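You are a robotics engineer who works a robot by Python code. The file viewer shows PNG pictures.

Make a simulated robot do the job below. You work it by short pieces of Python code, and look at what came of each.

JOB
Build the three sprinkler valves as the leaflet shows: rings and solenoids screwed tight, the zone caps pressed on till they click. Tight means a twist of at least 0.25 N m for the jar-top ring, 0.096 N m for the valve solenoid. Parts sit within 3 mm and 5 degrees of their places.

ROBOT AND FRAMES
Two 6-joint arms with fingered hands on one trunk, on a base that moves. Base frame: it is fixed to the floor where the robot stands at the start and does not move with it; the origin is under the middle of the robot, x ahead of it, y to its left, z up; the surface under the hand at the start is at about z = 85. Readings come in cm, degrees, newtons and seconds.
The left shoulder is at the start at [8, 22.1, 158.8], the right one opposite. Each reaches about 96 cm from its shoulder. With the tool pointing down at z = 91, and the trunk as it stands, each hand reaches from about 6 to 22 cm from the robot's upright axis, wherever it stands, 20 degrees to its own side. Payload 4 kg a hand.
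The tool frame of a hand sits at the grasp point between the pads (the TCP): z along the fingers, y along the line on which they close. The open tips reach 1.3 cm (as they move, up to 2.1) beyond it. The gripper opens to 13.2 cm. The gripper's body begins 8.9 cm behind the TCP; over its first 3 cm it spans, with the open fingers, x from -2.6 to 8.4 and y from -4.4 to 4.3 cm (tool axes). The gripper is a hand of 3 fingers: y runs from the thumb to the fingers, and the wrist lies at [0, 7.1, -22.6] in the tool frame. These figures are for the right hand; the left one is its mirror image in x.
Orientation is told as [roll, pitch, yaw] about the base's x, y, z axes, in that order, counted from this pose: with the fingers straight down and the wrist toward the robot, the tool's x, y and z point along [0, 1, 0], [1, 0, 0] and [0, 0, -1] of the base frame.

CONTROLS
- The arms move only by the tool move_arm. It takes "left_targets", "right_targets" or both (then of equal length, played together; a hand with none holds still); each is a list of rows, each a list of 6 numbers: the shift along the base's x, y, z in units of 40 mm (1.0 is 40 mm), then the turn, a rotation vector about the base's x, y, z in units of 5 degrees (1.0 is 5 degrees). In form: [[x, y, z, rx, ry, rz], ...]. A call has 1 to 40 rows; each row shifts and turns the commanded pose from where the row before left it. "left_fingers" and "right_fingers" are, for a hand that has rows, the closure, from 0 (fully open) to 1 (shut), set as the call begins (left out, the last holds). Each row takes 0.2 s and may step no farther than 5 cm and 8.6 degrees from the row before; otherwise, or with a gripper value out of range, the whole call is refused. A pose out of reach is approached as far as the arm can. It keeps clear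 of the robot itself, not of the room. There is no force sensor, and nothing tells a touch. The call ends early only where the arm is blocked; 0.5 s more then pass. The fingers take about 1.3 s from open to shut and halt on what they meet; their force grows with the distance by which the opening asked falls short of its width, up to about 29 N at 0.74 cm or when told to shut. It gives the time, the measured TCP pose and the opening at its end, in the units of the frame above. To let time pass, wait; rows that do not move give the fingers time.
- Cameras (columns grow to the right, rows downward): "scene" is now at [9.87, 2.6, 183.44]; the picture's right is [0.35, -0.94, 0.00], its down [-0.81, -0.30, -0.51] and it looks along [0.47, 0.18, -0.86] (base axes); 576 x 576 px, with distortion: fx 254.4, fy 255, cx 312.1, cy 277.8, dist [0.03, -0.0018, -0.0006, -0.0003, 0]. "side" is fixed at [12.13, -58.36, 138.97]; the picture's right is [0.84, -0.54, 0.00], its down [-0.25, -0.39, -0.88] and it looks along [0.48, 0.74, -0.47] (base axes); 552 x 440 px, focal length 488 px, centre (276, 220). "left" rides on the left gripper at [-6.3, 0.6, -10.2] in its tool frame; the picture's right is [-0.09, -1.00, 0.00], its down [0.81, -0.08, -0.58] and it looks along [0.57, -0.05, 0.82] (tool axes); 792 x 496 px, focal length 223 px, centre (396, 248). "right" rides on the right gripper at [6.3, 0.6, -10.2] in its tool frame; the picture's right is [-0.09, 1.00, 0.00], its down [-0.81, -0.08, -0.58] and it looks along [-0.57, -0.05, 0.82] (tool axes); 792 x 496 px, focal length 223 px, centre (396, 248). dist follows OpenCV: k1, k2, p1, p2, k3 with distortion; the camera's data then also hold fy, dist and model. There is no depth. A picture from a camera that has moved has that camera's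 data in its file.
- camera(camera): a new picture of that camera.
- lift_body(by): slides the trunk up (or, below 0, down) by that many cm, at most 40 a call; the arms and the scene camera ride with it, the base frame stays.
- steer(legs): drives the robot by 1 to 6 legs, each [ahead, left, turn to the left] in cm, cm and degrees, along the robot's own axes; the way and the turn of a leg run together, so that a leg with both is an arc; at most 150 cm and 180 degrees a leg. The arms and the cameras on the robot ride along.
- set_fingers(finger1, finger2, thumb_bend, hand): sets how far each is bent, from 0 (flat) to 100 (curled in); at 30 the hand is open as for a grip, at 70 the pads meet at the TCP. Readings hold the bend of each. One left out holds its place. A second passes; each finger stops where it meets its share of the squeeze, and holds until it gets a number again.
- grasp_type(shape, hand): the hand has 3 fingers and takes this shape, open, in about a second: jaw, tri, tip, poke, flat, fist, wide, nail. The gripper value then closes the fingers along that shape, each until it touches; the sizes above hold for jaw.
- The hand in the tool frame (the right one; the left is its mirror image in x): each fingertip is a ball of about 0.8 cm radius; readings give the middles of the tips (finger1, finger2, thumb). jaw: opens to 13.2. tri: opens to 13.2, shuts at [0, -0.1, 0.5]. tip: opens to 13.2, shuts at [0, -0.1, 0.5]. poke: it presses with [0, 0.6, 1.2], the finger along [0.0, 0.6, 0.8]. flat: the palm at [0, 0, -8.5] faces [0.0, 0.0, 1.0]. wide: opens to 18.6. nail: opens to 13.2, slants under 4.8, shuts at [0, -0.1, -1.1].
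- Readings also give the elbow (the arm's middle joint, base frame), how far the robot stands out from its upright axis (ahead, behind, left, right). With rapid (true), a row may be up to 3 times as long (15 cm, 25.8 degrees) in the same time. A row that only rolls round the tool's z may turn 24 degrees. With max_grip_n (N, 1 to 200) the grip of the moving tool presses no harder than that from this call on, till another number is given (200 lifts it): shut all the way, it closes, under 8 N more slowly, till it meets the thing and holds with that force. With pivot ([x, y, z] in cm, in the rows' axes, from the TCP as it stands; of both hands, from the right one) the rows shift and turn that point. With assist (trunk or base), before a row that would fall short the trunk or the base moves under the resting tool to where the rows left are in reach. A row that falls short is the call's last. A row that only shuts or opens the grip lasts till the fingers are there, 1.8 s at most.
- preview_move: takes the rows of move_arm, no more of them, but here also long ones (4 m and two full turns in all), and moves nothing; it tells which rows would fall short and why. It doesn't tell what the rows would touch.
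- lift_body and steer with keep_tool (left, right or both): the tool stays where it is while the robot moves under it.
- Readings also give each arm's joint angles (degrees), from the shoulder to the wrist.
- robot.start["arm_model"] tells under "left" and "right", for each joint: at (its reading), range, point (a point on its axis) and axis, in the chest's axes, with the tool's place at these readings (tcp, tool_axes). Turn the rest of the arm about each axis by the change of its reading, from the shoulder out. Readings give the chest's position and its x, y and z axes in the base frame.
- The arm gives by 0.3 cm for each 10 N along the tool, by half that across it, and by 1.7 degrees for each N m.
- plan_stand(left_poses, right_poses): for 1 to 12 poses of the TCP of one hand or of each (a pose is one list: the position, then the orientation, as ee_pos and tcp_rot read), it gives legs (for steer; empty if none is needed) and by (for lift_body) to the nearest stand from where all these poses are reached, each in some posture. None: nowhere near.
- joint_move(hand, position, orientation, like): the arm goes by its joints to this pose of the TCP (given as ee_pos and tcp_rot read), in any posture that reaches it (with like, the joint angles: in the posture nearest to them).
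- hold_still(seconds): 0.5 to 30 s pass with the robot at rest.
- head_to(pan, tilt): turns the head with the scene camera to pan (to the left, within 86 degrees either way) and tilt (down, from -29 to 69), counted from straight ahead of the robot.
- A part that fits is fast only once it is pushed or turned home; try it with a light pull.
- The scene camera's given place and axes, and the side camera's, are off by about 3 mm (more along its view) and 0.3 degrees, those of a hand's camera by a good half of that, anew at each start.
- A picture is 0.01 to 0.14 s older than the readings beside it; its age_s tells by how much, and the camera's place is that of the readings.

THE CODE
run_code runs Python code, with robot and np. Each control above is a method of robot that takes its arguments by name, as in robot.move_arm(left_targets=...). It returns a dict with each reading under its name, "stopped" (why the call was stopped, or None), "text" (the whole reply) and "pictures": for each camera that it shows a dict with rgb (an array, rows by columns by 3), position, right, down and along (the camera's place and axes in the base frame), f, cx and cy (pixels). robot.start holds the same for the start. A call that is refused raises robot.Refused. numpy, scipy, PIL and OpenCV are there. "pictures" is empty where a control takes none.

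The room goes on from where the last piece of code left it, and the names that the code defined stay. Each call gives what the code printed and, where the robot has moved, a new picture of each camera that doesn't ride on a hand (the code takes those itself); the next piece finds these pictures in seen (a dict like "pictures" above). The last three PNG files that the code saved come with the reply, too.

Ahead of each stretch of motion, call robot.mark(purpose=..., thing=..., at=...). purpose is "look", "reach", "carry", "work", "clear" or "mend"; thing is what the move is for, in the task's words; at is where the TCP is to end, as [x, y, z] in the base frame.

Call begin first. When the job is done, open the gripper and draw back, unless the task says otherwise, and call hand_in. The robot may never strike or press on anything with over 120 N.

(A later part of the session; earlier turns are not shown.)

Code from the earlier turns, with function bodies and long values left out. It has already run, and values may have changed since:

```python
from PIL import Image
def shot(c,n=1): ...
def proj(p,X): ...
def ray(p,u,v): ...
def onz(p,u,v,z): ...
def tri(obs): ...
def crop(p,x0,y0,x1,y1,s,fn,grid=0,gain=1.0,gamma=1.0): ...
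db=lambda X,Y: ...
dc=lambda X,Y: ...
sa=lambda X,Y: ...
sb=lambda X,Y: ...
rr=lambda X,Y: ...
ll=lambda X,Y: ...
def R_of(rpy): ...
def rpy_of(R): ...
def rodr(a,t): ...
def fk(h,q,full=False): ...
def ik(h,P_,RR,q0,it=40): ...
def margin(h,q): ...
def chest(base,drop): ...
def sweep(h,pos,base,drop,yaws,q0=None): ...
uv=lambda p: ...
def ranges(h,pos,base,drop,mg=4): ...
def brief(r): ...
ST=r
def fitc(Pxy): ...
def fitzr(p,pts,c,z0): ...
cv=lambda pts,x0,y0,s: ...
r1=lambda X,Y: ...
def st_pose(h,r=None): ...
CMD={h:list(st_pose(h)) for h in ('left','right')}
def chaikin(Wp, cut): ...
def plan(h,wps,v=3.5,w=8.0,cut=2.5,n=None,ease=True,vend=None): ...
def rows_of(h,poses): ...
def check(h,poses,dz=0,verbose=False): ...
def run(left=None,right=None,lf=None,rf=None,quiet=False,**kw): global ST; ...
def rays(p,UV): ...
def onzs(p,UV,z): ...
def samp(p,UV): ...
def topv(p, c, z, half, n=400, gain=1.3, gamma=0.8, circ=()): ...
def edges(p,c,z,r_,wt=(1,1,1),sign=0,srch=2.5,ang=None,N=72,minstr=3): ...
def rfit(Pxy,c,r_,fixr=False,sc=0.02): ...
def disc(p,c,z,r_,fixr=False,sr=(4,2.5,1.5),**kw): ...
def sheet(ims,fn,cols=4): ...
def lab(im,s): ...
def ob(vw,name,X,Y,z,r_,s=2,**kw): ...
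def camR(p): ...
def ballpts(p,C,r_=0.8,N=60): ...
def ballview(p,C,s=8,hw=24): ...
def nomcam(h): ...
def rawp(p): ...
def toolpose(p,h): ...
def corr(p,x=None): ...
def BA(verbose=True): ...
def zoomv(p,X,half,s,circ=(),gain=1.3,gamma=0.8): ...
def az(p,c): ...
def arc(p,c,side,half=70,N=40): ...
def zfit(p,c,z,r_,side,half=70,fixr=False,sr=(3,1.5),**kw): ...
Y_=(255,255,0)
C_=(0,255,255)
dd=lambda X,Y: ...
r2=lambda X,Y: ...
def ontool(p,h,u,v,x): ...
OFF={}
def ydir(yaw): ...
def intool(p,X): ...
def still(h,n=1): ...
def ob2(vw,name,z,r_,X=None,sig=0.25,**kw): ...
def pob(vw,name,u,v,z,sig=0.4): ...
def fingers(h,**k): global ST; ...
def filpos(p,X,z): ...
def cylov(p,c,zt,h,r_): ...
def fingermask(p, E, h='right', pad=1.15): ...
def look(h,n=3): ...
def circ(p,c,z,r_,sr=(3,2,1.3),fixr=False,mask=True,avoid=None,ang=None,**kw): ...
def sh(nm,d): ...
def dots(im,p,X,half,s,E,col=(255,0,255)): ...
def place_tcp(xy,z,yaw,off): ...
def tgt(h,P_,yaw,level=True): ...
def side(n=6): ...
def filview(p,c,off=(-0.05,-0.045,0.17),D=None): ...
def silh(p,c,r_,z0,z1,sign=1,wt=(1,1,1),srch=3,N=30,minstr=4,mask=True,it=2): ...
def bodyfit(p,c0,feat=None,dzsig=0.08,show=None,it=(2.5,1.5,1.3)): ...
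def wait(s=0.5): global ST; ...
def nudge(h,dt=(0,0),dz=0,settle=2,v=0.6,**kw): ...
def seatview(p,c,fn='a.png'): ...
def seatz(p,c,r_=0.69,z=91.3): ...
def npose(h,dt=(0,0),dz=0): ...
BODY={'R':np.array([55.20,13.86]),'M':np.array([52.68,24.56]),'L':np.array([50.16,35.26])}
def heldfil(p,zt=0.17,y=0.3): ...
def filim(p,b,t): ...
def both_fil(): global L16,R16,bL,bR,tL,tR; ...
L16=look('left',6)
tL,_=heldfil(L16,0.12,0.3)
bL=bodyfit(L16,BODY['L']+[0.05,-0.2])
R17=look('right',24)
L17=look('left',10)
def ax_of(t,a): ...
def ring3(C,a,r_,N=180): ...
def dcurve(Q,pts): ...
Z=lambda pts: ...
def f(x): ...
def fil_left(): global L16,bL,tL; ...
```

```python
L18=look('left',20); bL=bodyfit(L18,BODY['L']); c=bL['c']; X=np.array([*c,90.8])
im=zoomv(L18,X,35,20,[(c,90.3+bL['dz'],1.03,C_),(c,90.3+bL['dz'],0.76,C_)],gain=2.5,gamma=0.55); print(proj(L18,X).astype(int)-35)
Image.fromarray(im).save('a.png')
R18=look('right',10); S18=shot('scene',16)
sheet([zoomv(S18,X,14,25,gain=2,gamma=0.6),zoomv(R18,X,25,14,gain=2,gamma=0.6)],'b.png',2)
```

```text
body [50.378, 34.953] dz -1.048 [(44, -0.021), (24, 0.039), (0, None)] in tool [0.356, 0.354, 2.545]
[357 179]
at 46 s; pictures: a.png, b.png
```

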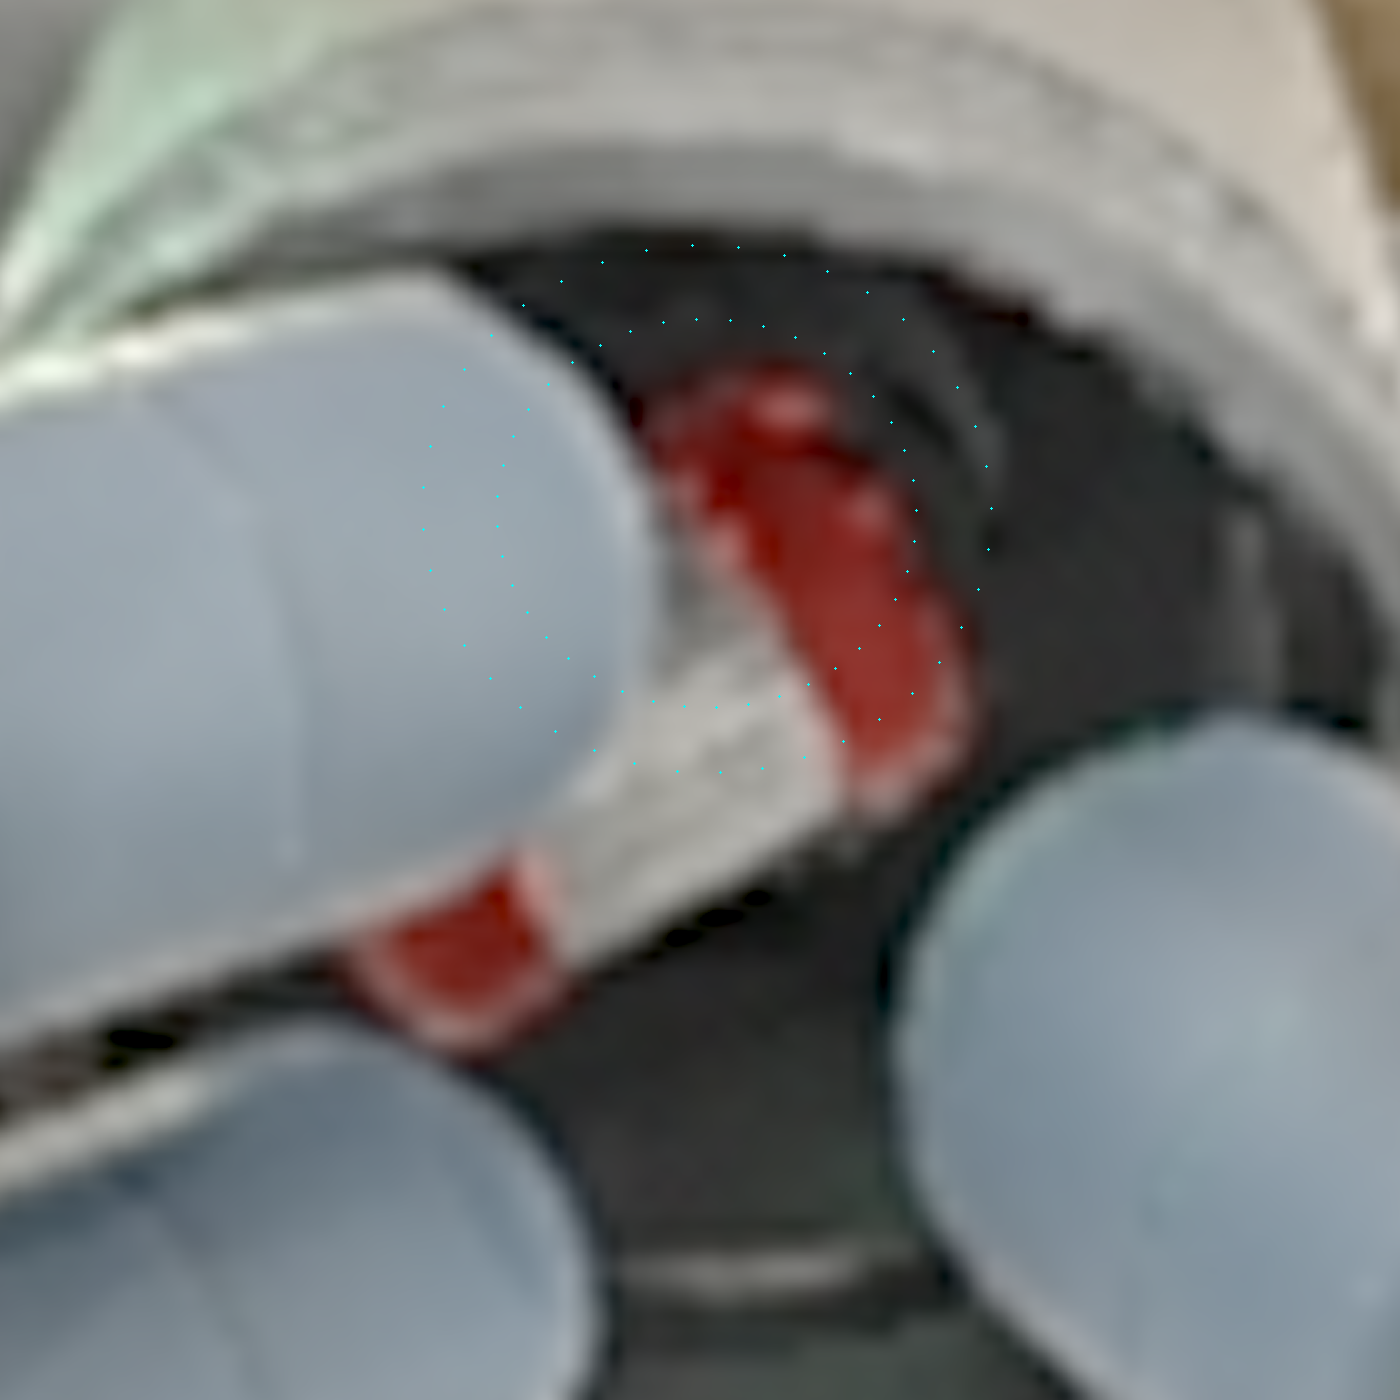

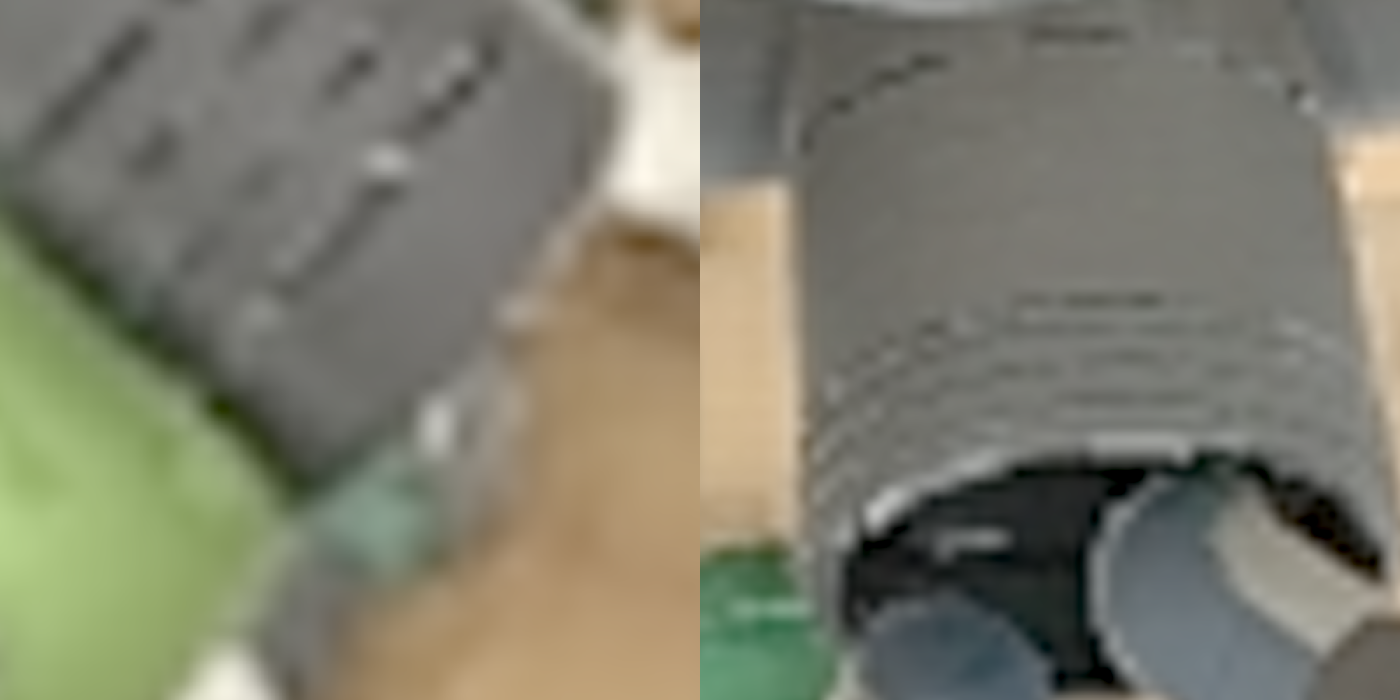

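```python
import time
def dirv(a): return np.array([np.cos(np.radians(a)),np.sin(np.radians(a)),0])
yw=149; cR=BODY['R']
th=np.array([*cR,93.75])+1.3*dirv(yw-180); g=th-R_of([0,0,yw])@[0,-3.0,0.4]
OFF['right']=np.array([-0.15,-0.05,0.2]); p0=CMD['right'][0]
pr=plan('right',[(p0[0],p0[1],95.3,187),tgt('right',g+[0,0,1],yw+2),tgt('right',g,yw)],v=1.5,cut=0.8)
pl=plan('left',[npose('left',(0,0),3.0)],v=1.5)
print(check('right',pr),len(pr))
robot.mark(purpose='mend',thing='toppled filter screen',at=g.tolist())
run(pl[:2],pr[:2],quiet=True) if False else None
run(pl,pr,lf=0.68,rf=0.68)
print(ST['right_fingertips'],ST['left_fingertips'])
def bodyfit2(p,k,**kw):
    best=None
    for d in ((0,0),(0.15,0),(-0.15,0),(0,0.15),(0,-0.15)):
        import io,contextlib
        with contextlib.redirect_stdout(io.StringIO()) as s_:
            try: b=bodyfit(p,BODY[k]+np.array(d),**kw)
            except Exception: continue
        sc=len(b['E'])-100*abs(b['dz'])
        if best is None or sc>best[0]: best=(sc,b,s_.getvalue())
    print(best[2].strip()); return best[1]
R19=look('right',10); L19=look('left',10)
bR=bodyfit2(R19,'R'); bL=bodyfit2(L19,'L')
def cav(p,b,half=45,s=8,extra=()):
    c=b['c']; dz=b['dz']; X=np.array([*c,91.2+dz]); return zoomv(p,X,half,s,[(c,92.5+dz,2.17,Y_),(c,90.35+dz,1.0,C_)]+list(extra),gain=2.2,gamma=0.55)
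sheet([cav(R19,bR),cav(L19,bL),zoomv(L19,np.array([*BODY['R'],92]),30,12,gain=2,gamma=0.6)],'a.png',3)
```

```text
((np.float64(28.2), 7, array([-43.,  -4.,  93., -40., -87., -91.])), array([-43.,  -4.,  93., -40., -87., -91.])) 8
t=48.5 left at [50.52 35.67 96.94] rot [0.2, 0.3, -151.5] err [0.1  0.15 0.33] [-0.06 -0.4  -0.  ] w=4.16 q=[-14.1, -18.8, 0.0, 110.9, -21.7, -57.5, -144.9] chest z 158.82
t=48.5 right at [53.71 14.77 94.06] rot [-0.2, 0.1, 149.1] err [-0.18 -0.02  0.11] [-0.14  0.28  0.1 ] w=4.24 q=[-43.3, -5.5, 0.0, 94.5, -40.1, -87.5, -90.9] chest z 158.82
[[1.19, 2.88, 0.53], [-1.13, 2.94, 0.49], [-0.04, -3.09, 0.37]] [[-1.21, 2.91, 0.45], [1.22, 2.91, 0.63], [-0.03, -3.09, 0.42]]
body [55.176, 13.799] dz 0.11 [(23, -0.042), (83, 0.023), (17, 0.006)] in tool [0.073, -1.826, 1.382]
body [50.22, 35.203] dz 0.139 [(42, 0.017), (68, -0.01), (47, -0.001)] in tool [0.135, 0.552, 4.365]
at 49 s; pictures: scene, side
```

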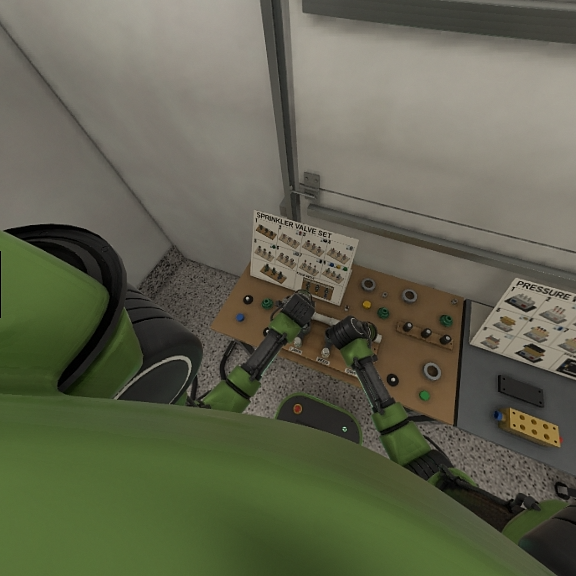

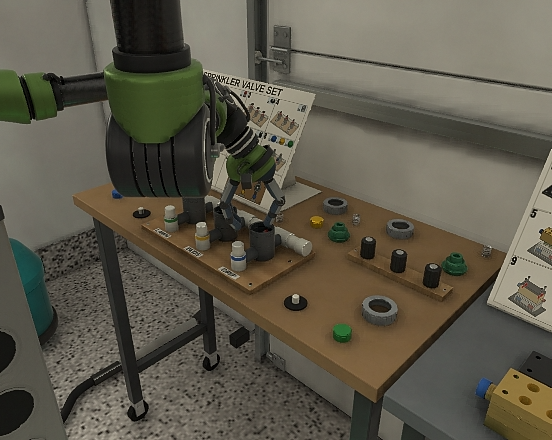

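View /workdir/runs/start0/a.png

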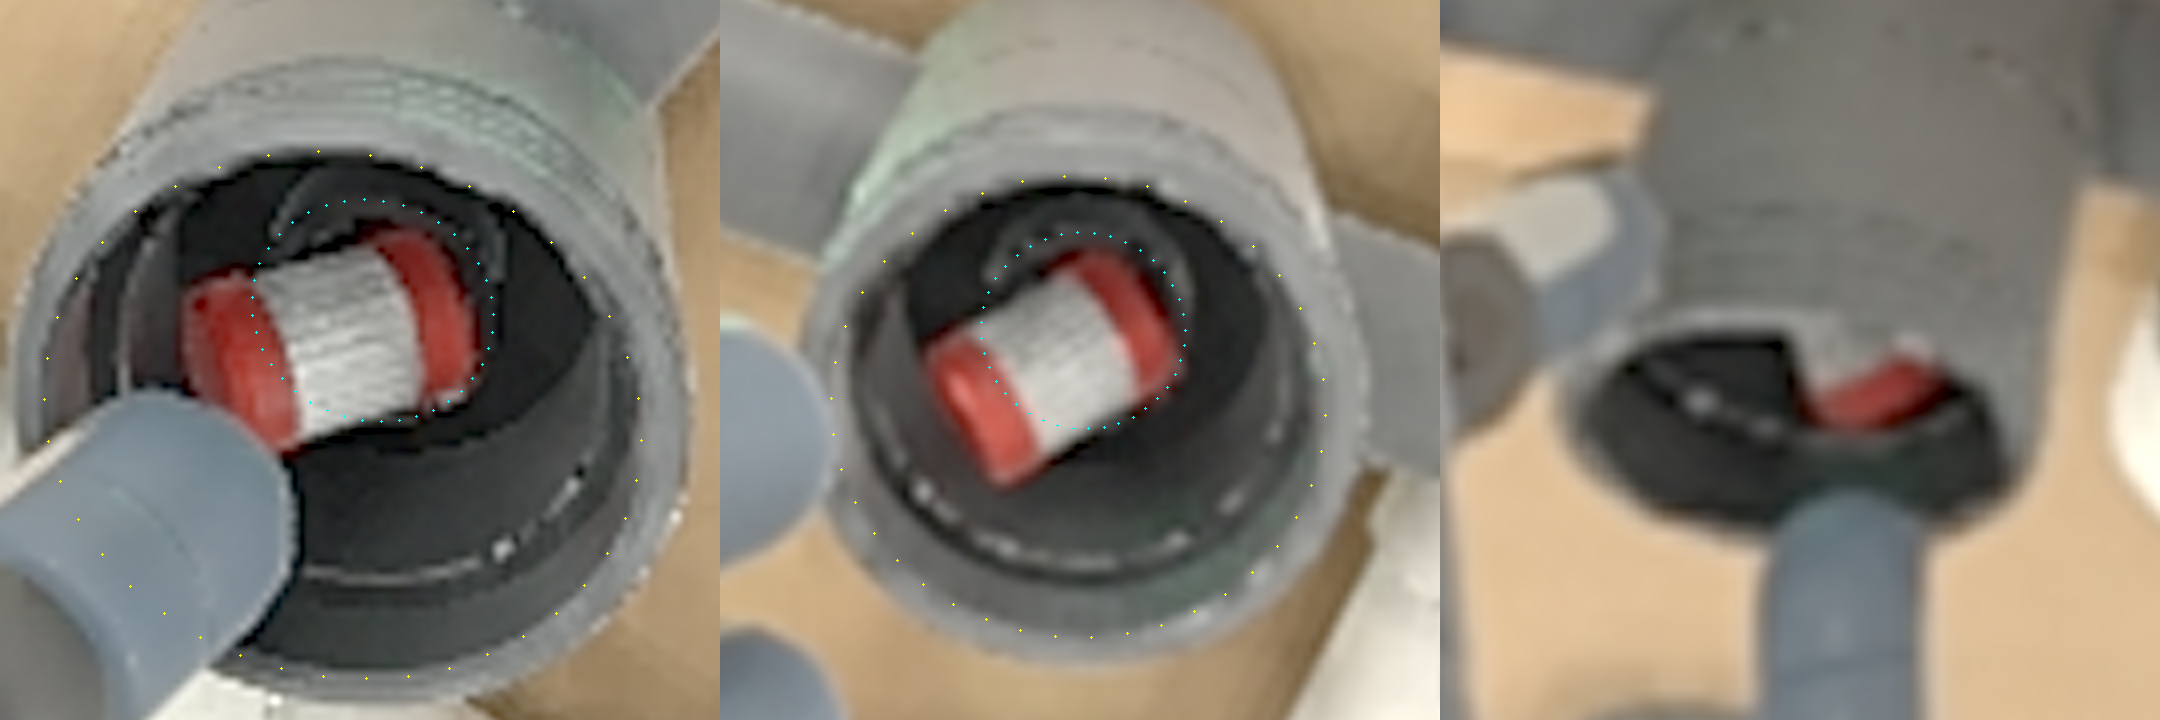

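```python
from scipy.ndimage import gaussian_filter, binary_dilation
from scipy.optimize import minimize
FR,FH=0.70,1.9
def classmaps(p,X,half):
    u,v=proj(p,X).astype(int); im=p['fl'][v-half:v+half,u-half:u+half]; R_,G_,B_=im[...,0],im[...,1],im[...,2]
    red=np.clip(((R_-G_)/(R_+G_+8)-0.1)/0.28,0,1); wh=np.clip((G_-28)/22,0,1)*(1-red)
    blue=binary_dilation(((B_-R_)>7)&(B_>30),iterations=2)
    uu,vv=np.meshgrid(np.arange(u-half,u+half)+0.5,np.arange(v-half,v+half)+0.5)
    return dict(red=red,wh=wh,blue=blue,uu=uu,vv=vv)
def render_fil(o,d,C,a,fr=None,fh=None,cap=0.42):
    fr=fr or FR; fh=fh or FH
    oc=o-C; da=d@a; oa=oc@a; dp=d-da[...,None]*a; op=oc-oa*a
    A=(dp*dp).sum(-1); B=dp@op; Cc=op@op-fr*fr; disc_=B*B-A*Cc; sq=np.sqrt(np.maximum(disc_,0))
    t0=(-B-sq)/A; t1=(-B+sq)/A; ta=(-fh/2-oa)/da; tb=(fh/2-oa)/da; te=np.maximum(t0,np.minimum(ta,tb)); tx=np.minimum(t1,np.maximum(ta,tb))
    hit=(disc_>0)&(te<tx); s=oa+te*da
    return hit&(np.abs(s)>fh/2-cap),hit&(np.abs(s)<=fh/2-cap)
def filpose(views,x0,free=False,show=None):
    # views: (picture, bodyfit); pose relative to the body's axis, z in the 92.5 frame
    V_=[]
    for p,b in views:
        off=np.array([*b['c'],b['dz']]); m=classmaps(p,off+[0,0,91.2],34); ss=3
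        g=(np.arange(ss)+0.5)/ss-0.5
        UU=(np.repeat(np.repeat(m['uu'],ss,0),ss,1)+np.tile(g,68)[None]); VV=(np.repeat(np.repeat(m['vv'],ss,0),ss,1)+np.tile(g,68)[:,None])
        d=rays(p,np.c_[UU.ravel(),VV.ravel()]).reshape(*UU.shape,3)
        rho=np.linalg.norm(onzs(p,np.c_[m['uu'].ravel(),m['vv'].ravel()],92.55+b['dz'])[:,:2]-b['c'],axis=1).reshape(68,68)
        V_.append((p['position']-off,d,m,(rho<2.05)&~m['blue']))
    def f(x,sig):
        a=ax_of(x[3],x[4]); o=[]
        for pos,d,m,ok in V_:
            r_,w_=render_fil(pos,d,x[:3],a,*(x[5:8] if free else ()))
            r_=r_.reshape(68,3,68,3).mean((1,3)); w_=w_.reshape(68,3,68,3).mean((1,3))
            o+=[gaussian_filter((gaussian_filter(r_,0.6)-m['red'])*ok,sig).ravel(),0.6*gaussian_filter((gaussian_filter(w_,0.6)-m['wh']*(gaussian_filter(w_+r_,2)>0.05))*ok,sig).ravel()]
        return np.concatenate(o)
    x=np.array(list(x0)+([FR,FH,0.42] if free else []),float)
    for sig in (2,0.7):
        for it in range(7):
            e=f(x,sig); J=np.array([(f(x+0.03*np.eye(len(x))[i],sig)-f(x-0.03*np.eye(len(x))[i],sig))/0.06 for i in range(len(x))]).T
            H=J.T@J; dx=-np.linalg.solve(H+np.eye(len(x))*(0.02*np.trace(H)/len(x)*0.05+1e-6),J.T@e); x=x+np.clip(dx,-0.2,0.2)
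    a=ax_of(x[3],x[4]); fr,fh=(x[5],x[6]) if free else (FR,FH)
    Q=ring3(x[:3]+a*fh/2,a,fr); T=Q[Q[:,2].argmax()]; E=x[:3]-a*fh/2
    print('centre',x[:3],'tilt,az',np.degrees(x[3:5]).round(1),x[5:],'T',T,'E',E,'cost',round(float(e@e),1))
    return x
def filov(p,b,x,half=45,s=8):
    im=cav(p,b,half,s); off=np.array([*b['c'],b['dz']]); a=ax_of(x[3],x[4]); X=off+[0,0,91.2]
    for sg in (1,-1): dots(im,p,X,half,s,proj(p,ring3(off+x[:3]+a*sg*FH/2,a,FR,30)),(0,255,0))
    return im
b17=bodyfit2(R17,'R'); b19=bR
xR=filpose([(R17,b17),(R19,b19)],[0.36,-0.3,91.04,np.radians(62),np.radians(-31)],free=True)
xR=filpose([(R17,b17),(R19,b19)],[0.36,-0.3,91.04,np.radians(62),np.radians(-31)])
filpose([(R19,b19)],xR)
b18=bodyfit2(L18,'L'); bL19=bL
xL=filpose([(L18,b18),(L19,bL19)],[-0.27,-0.4,91.04,np.radians(62),np.radians(-125)])
sheet([filov(R17,b17,xR),filov(R19,b19,xR),filov(L18,b18,xL),filov(L19,bL19,xL)],'a.png',2)
```

```text
body [55.27, 13.845] dz -0.042 [(42, -0.007), (38, 0.003), (24, 0.001)] in tool [0.024, 0.241, 1.419]
centre [ 0.33 -0.11 90.69] tilt,az [ 63.1 -31. ] [0.7  2.1  0.54] T [ 0.86 -0.43 91.8 ] E [-0.47  0.37 90.22] cost 65.0
centre [ 0.34 -0.12 90.72] tilt,az [ 61.1 -32.3] [] T [ 0.76 -0.39 91.79] E [-0.36  0.32 90.26] cost 95.0
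centre [ 0.12 -0.31 91.25] tilt,az [ 59.8 -32.4] [] T [ 0.51 -0.56 92.33] E [-0.57  0.13 90.77] cost 37.8
body [50.256, 35.156] dz 0.161 [(43, -0.007), (33, 0.012), (20, 0.007)] in tool [0.124, 0.359, 1.335]
centre [-0.38 -0.   91.58] tilt,az [  65.1 -120.9] [] T [-0.67 -0.49 92.61] E [ 0.06  0.73 91.18] cost 86.9
at 49 s; pictures: a.png
```

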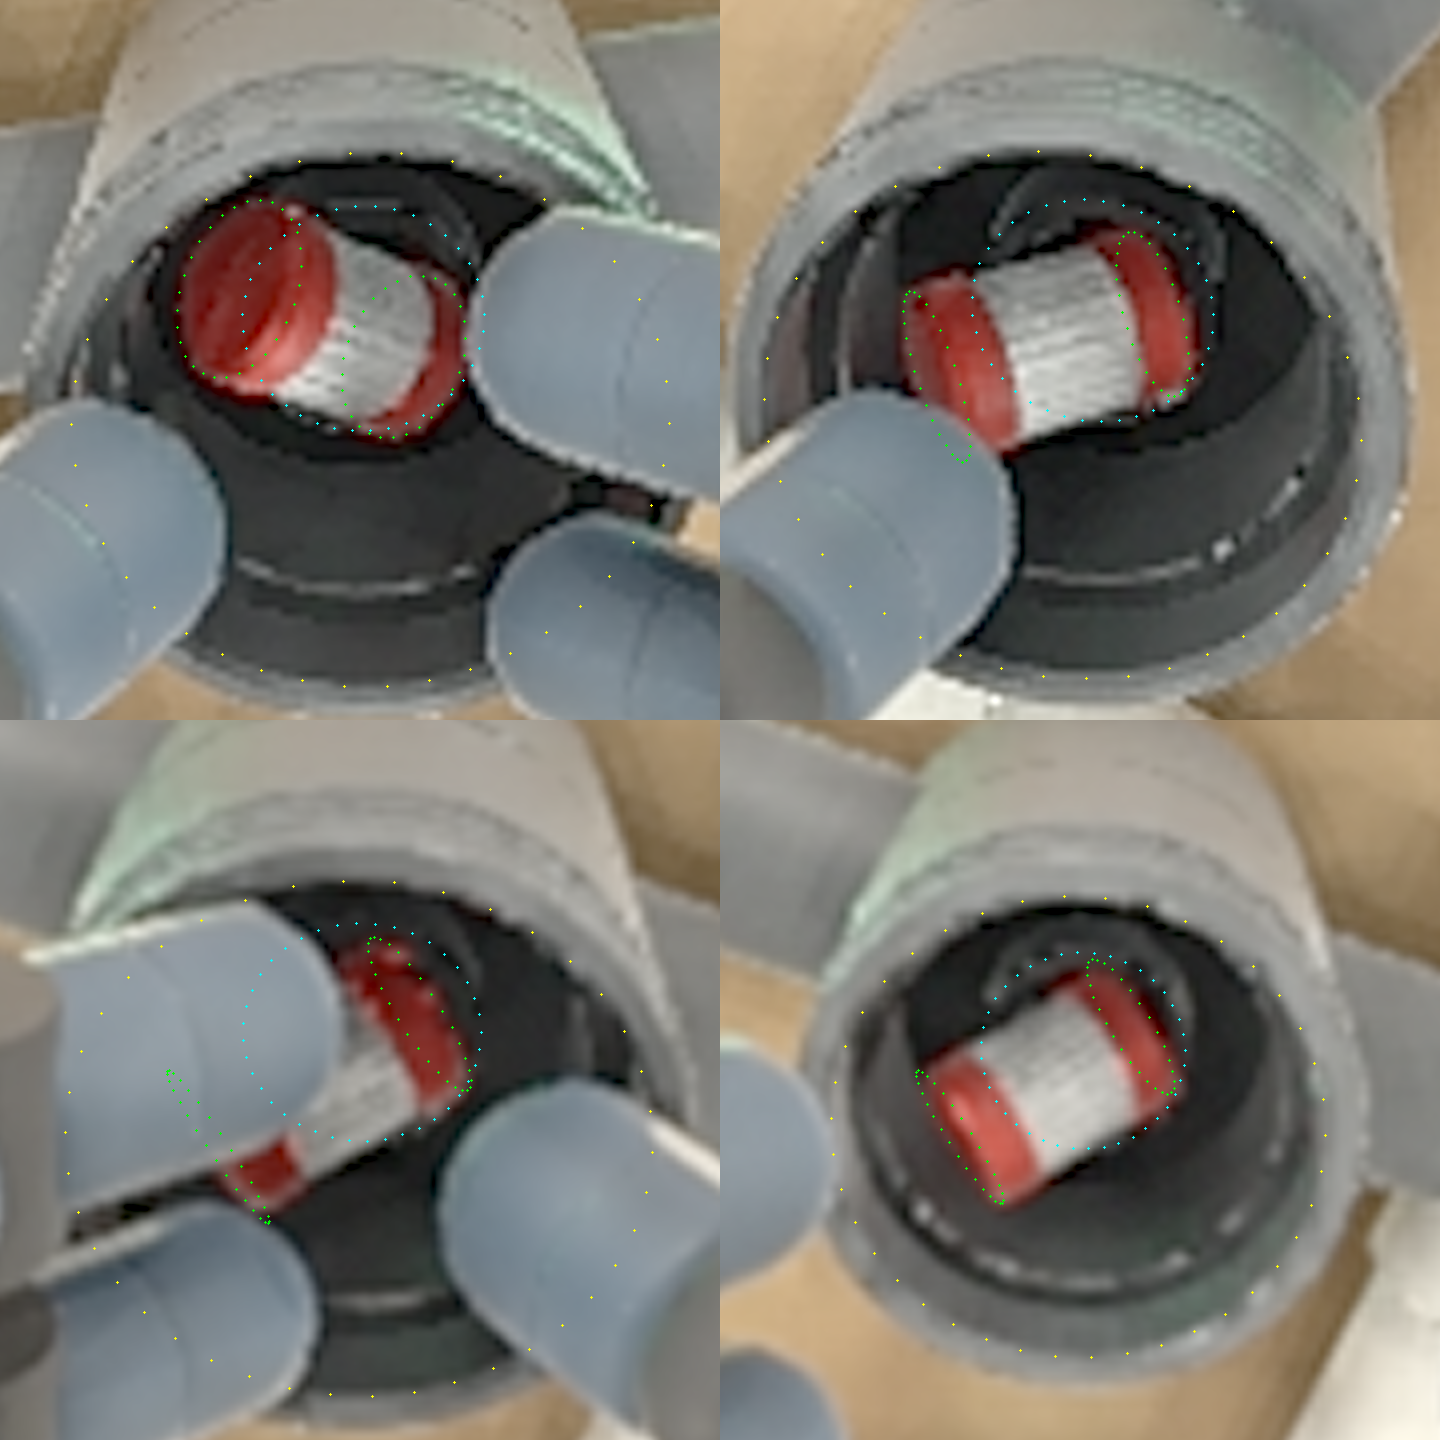

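```python
FH=2.0
import inspect
_rf=render_fil
def render_fil(o,d,C,a,fr=None,fh=None,cap=0.5): return _rf(o,d,C,a,fr,fh,cap)
def filpose(views,x0,lat=30.):
    V_=[]
    for p,b in views:
        off=np.array([*b['c'],b['dz']]); m=classmaps(p,off+[0,0,91.2],34); ss=3
        g=(np.arange(ss)+0.5)/ss-0.5
        UU=(np.repeat(np.repeat(m['uu'],ss,0),ss,1)+np.tile(g,68)[None]); VV=(np.repeat(np.repeat(m['vv'],ss,0),ss,1)+np.tile(g,68)[:,None])
        d=rays(p,np.c_[UU.ravel(),VV.ravel()]).reshape(*UU.shape,3)
        rho=np.linalg.norm(onzs(p,np.c_[m['uu'].ravel(),m['vv'].ravel()],92.55+b['dz'])[:,:2]-b['c'],axis=1).reshape(68,68)
        V_.append((p['position']-off,d,m,(rho<2.05)&~m['blue']))
    def f(x,sig):
        a=ax_of(x[3],x[4]); o=[]
        for pos,d,m,ok in V_:
            r_,w_=render_fil(pos,d,x[:3],a)
            r_=r_.reshape(68,3,68,3).mean((1,3)); w_=w_.reshape(68,3,68,3).mean((1,3))
            o+=[gaussian_filter((gaussian_filter(r_,0.6)-m['red'])*ok,sig).ravel(),0.6*gaussian_filter((gaussian_filter(w_,0.6)-m['wh']*(gaussian_filter(w_+r_,2)>0.05))*ok,sig).ravel()]
        E=x[:3]-a*FH/2
        return np.concatenate(o+[[3*lat*(-E[0]*np.sin(x[4])+E[1]*np.cos(x[4]))]])
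    x=np.array(x0[:5],float)
    for sig in (2,0.7):
        for it in range(6):
            e=f(x,sig); J=np.array([(f(x+0.03*np.eye(5)[i],sig)-f(x-0.03*np.eye(5)[i],sig))/0.06 for i in range(5)]).T
            H=J.T@J; x=x+np.clip(-np.linalg.solve(H+np.eye(5)*3,J.T@e),-0.2,0.2)
    a=ax_of(x[3],x[4]); Q=ring3(x[:3]+a*FH/2,a,FR); T=Q[Q[:,2].argmax()]; E=x[:3]-a*FH/2; u=dirv(np.degrees(x[4]))
    print('centre',x[:3],'tilt,az',np.degrees(x[3:5]).round(1),'T rho,z',round(T@u,2),round(T[2],2),'E rho,z',round(E@u,2),round(E[2],2),'cost',round(float(e@e),1))
    return x
xR=filpose([(R17,b17),(R19,b19)],xR); filpose([(R19,b19)],xR); xL=filpose([(L18,b18),(L19,bL19)],[-0.2,-0.33,90.9,np.radians(62),np.radians(-121)])
def watch(h,k,x,tip,n=6):
    p=look(h,n); b=bodyfit2(p,k); x=filpose([(p,b)],x); t=p['tcp']+p['Rt']@np.array(tip)-[*b['c'],b['dz']]; u=dirv(np.degrees(x[4]))
    print('tip rho,lat,z',round(t@u,2),round(t@np.array([-u[1],u[0],0]),2),round(t[2],2)); return p,b,x
robot.mark(purpose='mend',thing='toppled filter screen',at=(R19['tcp']-[0,0,0.7]).tolist())
nudge('right',(0.03,0.0),-0.7,settle=2,v=0.35,quiet=True)
R20,b20,x20=watch('right','R',xR,[0,-3.05,0.4]); L20=look('left',6)
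sheet([filov(R20,b20,x20),zoomv(L20,np.array([*BODY['R'],92]),30,12,gain=2,gamma=0.6)],'a.png',2)
```

```text
centre [ 0.31 -0.16 90.76] tilt,az [ 63.  -29.6] T rho,z 0.92 91.84 E rho,z -0.54 90.31 cost 81.6
centre [ 0.28 -0.17 90.83] tilt,az [ 62.  -31.7] T rho,z 0.88 91.92 E rho,z -0.56 90.36 cost 31.5
centre [-0.2  -0.29 90.85] tilt,az [  65.2 -122.5] T rho,z 0.97 91.9 E rho,z -0.55 90.43 cost 77.1
body [55.22, 13.946] dz 0.02 [(23, 0.002), (60, -0.003), (16, 0.006)] in tool [0.084, -1.715, 0.914]
centre [ 0.32 -0.2  90.85] tilt,az [ 63.6 -32. ] T rho,z 0.96 91.92 E rho,z -0.52 90.4 cost 37.2
tip rho,lat,z 1.33 0.11 93.02
at 50 s; pictures: scene, side, a.png
```

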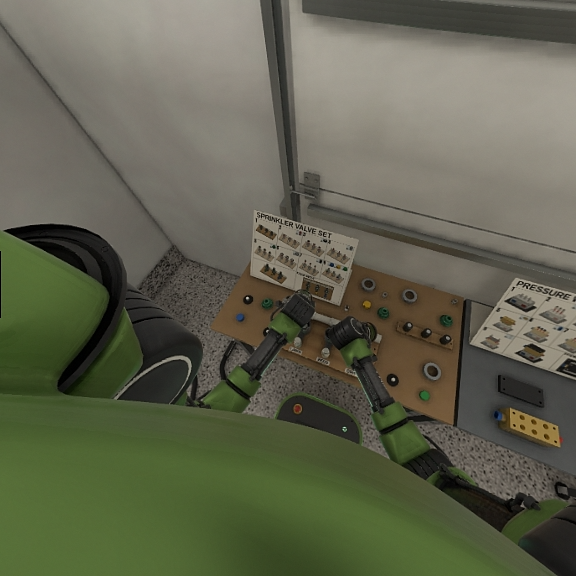

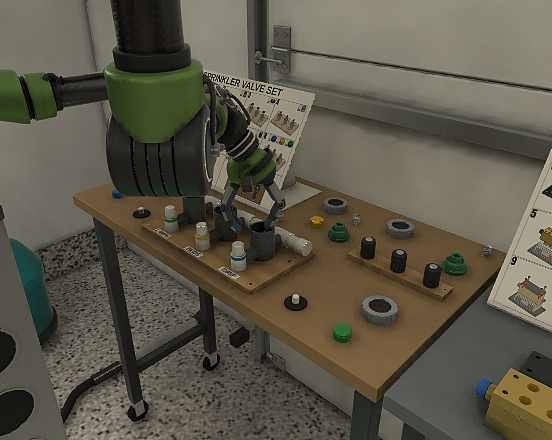

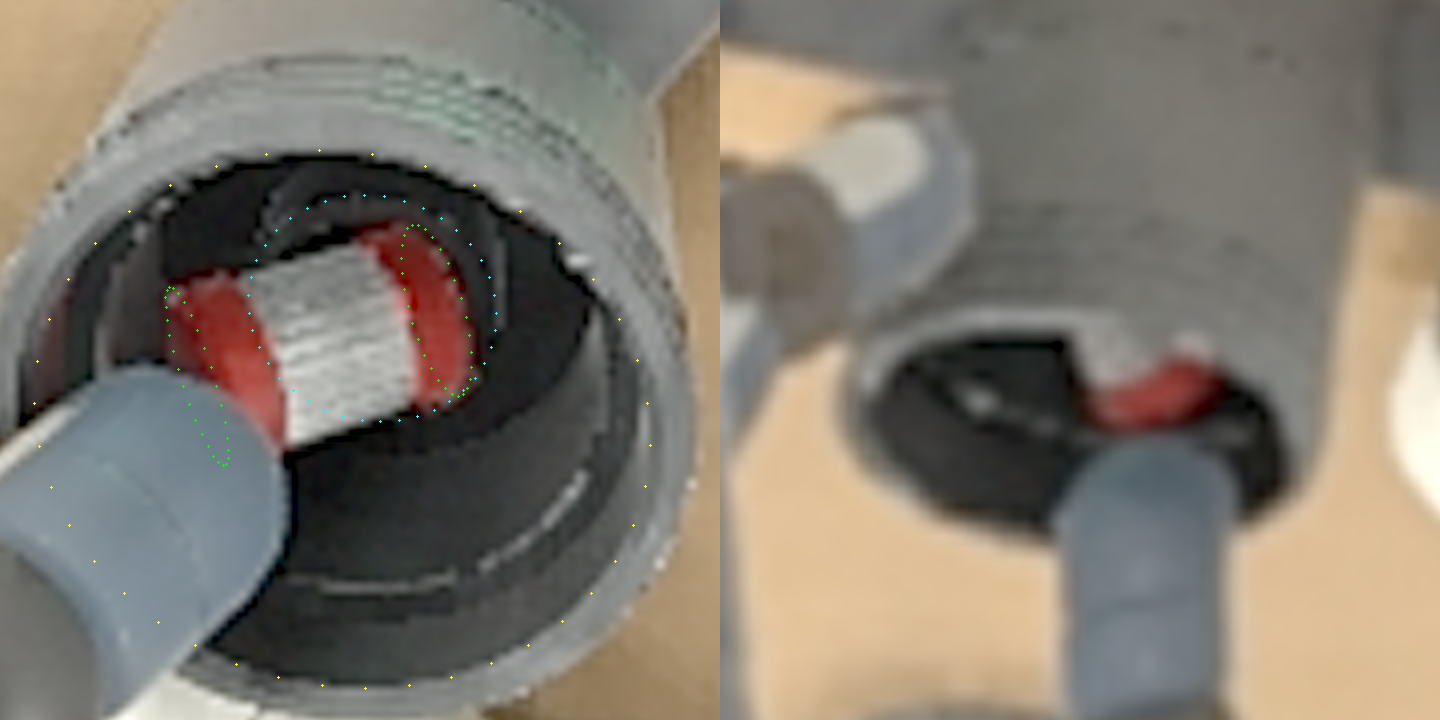

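```python
nudge('right',(0.07,0.15),-0.27,settle=2,v=0.25,quiet=True)
R20,b20,x20=watch('right','R',x20,[0,-3.05,0.4]); L20=look('left',6)
sheet([filov(R20,b20,x20),zoomv(L20,np.array([*BODY['R'],92]),30,12,gain=2,gamma=0.6)],'a.png',2)
```

```text
body [55.258, 13.859] dz 0.017 [(22, -0.031), (76, 0.017), (15, -0.001)] in tool [0.132, -1.994, 0.502]
centre [ 0.26 -0.16 90.83] tilt,az [ 63.9 -31.2] T rho,z 0.89 91.89 E rho,z -0.6 90.39 cost 40.4
tip rho,lat,z 1.05 0.14 92.61
at 51 s; pictures: scene, side, a.png
```

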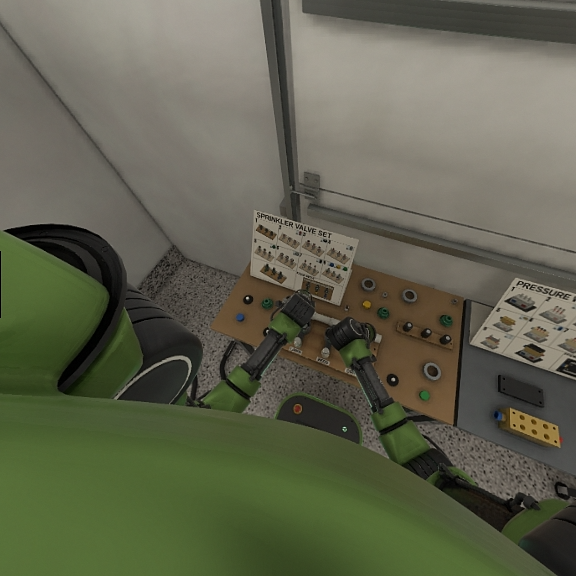

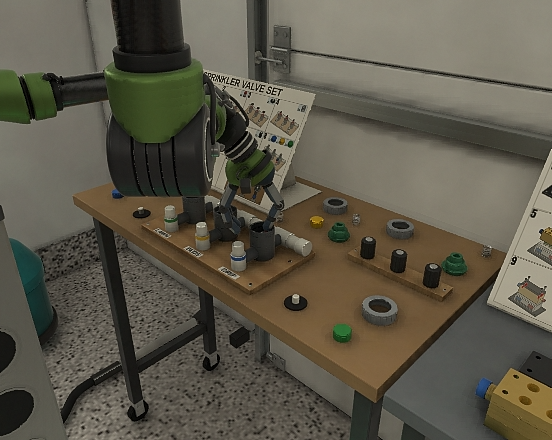

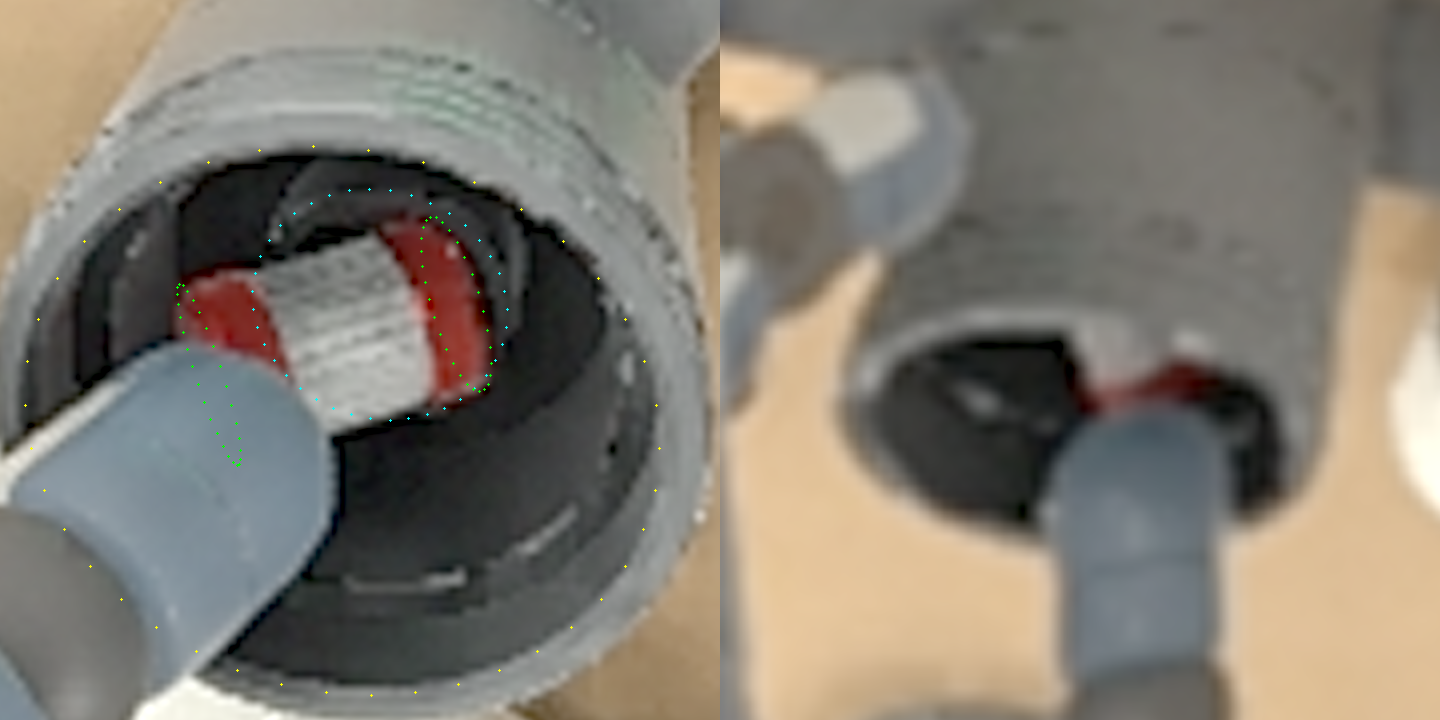

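```python
nudge('right',(0.05,0.42),0.33,settle=2,v=0.18,quiet=True)
R20,b20,x20=watch('right','R',[x20[0]-0.2,x20[1]+0.1,x20[2]+0.15,x20[3]-0.2,x20[4]],[0,-3.05,0.4]); L20=look('left',6)
sheet([filov(R20,b20,x20),zoomv(L20,np.array([*BODY['R'],92]),30,12,gain=2,gamma=0.6)],'a.png',2)
```

```text
body [55.211, 13.83] dz 0.095 [(21, -0.041), (84, 0.018), (14, 0.014)] in tool [-0.07, -2.371, 0.907]
centre [ 0.24 -0.18 90.91] tilt,az [ 63.  -36.7] T rho,z 0.87 91.99 E rho,z -0.59 90.46 cost 43.6
tip rho,lat,z 0.68 -0.0 93.01
at 53 s; pictures: scene, side, a.png
```

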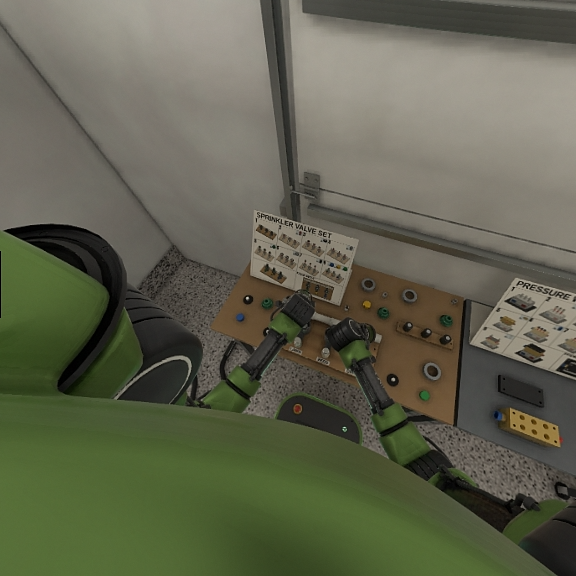

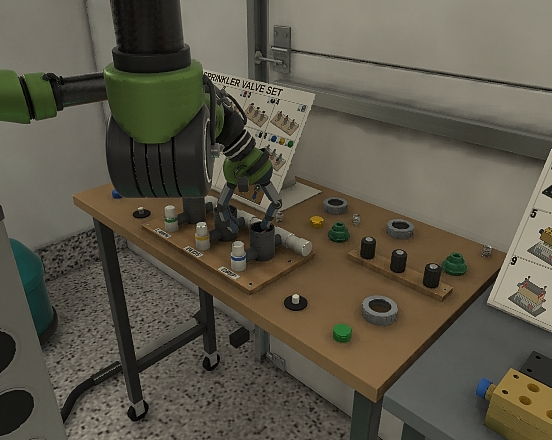

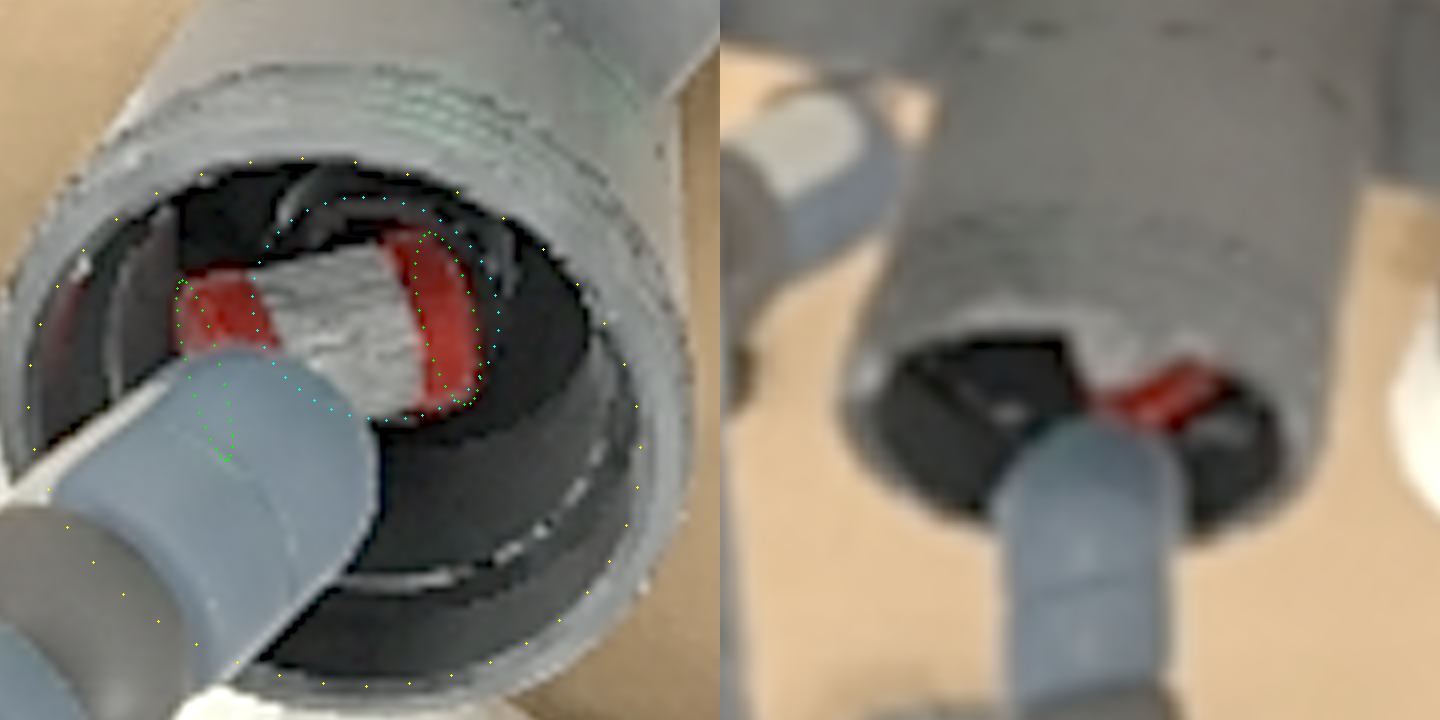

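```python
robot.mark(purpose='mend',thing='toppled filter screen',at=(R20['tcp']+2.0*ydir(149)).tolist())
nudge('right',(0,0),0.9,settle=0,v=0.5,quiet=True)
pr=plan('right',[npose('right',(-0.03,1.9),0.0),npose('right',(-0.03,1.9),-0.5)],v=0.7,cut=0.3)
run(right=pr+[pr[-1]],rf=0.3,quiet=True); print(ST['right_fingertips'])
TH=[0,-5.52,0.4]
R20,b20,x20=watch('right','R',xR,TH); L20=look('left',6)
sheet([filov(R20,b20,x20),zoomv(L20,np.array([*BODY['R'],92]),30,12,gain=2,gamma=0.6)],'a.png',2)
```

```text
[[1.21, 5.41, 0.48], [-1.18, 5.43, 0.47], [-0.05, -5.54, 0.48]]
body [55.202, 13.825] dz 0.017 [(20, -0.039), (79, 0.01), (6, 0.007)] in tool [0.095, -4.377, 1.188]
centre [ 0.24 -0.19 90.96] tilt,az [ 60.1 -37.6] T rho,z 0.83 92.06 E rho,z -0.56 90.46 cost 34.1
tip rho,lat,z 1.12 0.23 93.29
at 55 s; pictures: scene, side, a.png
```

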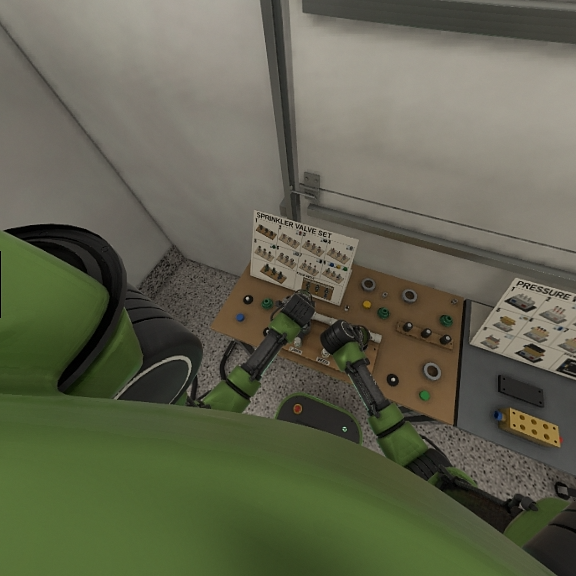

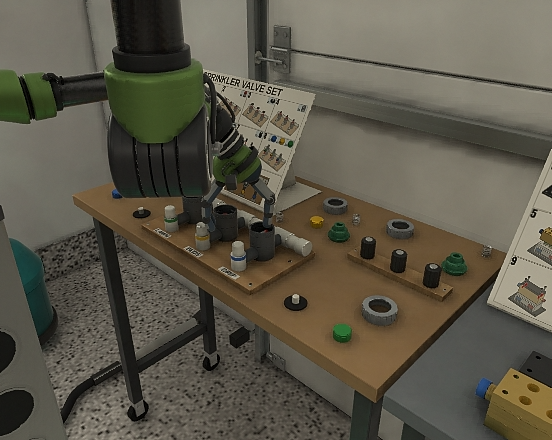

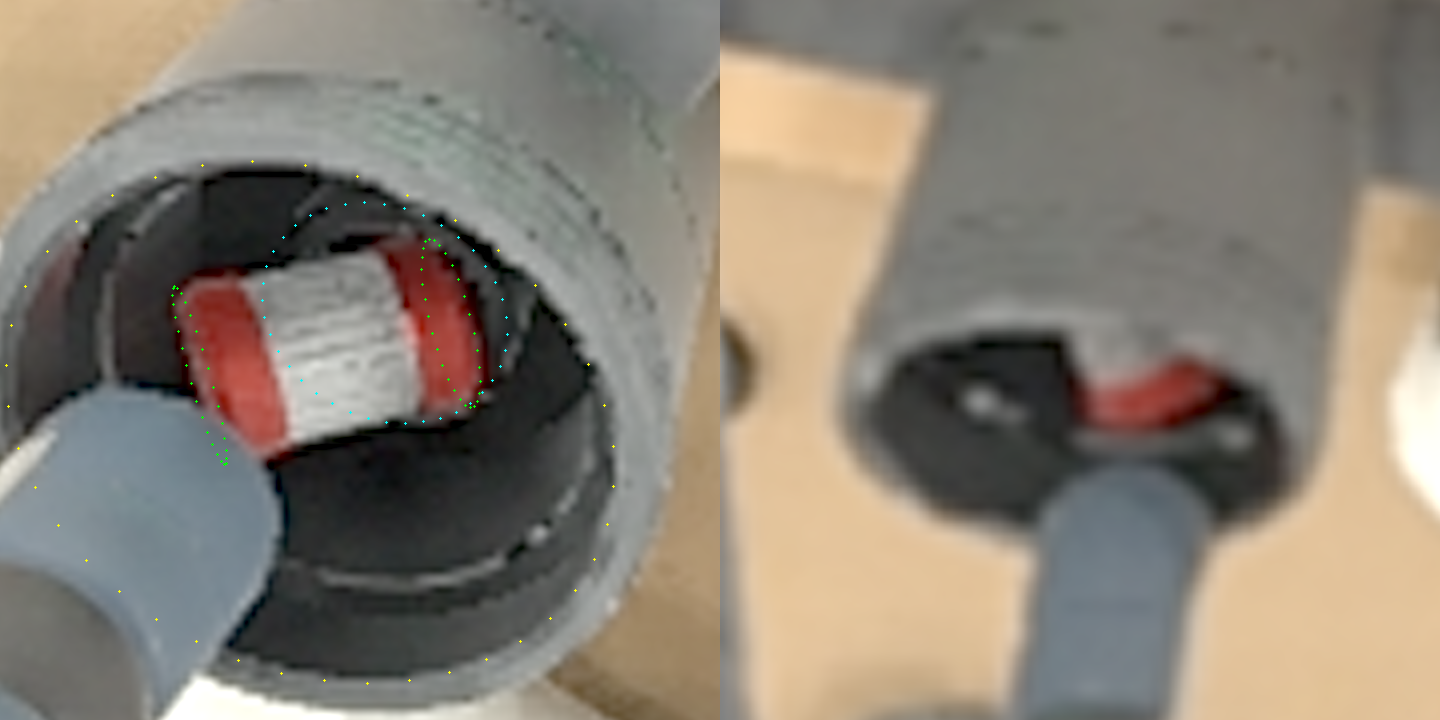

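```python
pr=plan('right',[npose('right',(0.2,-0.16),-0.15),npose('right',(0.2,-0.16),-0.78)],v=0.3,cut=0.1)
run(right=pr+[pr[-1]]*2,quiet=True)
def peek():
    global R20,b20,x20,L20
    R20,b20,x20=watch('right','R',x20,TH); L20=look('left',6); print(ST['right_bend'],ST['right_ee_pos'],CMD['right'][0])
    sheet([filov(R20,b20,x20),zoomv(L20,np.array([*BODY['R'],92]),30,12,gain=2,gamma=0.6)],'a.png',2)
peek()
```

```text
body [55.191, 13.813] dz 0.006 [(19, -0.003), (70, -0.002), (4, 0.025)] in tool [-0.254, -4.215, 0.595]
centre [ 0.28 -0.19 90.88] tilt,az [ 63.6 -34.7] T rho,z 0.92 91.95 E rho,z -0.56 90.44 cost 35.1
tip rho,lat,z 1.32 -0.17 92.7
[42.0, 42.0, 43.0] [51.63, 15.72, 93.07] [51.75 15.7  92.93]
at 57 s; pictures: scene, side, a.png
```

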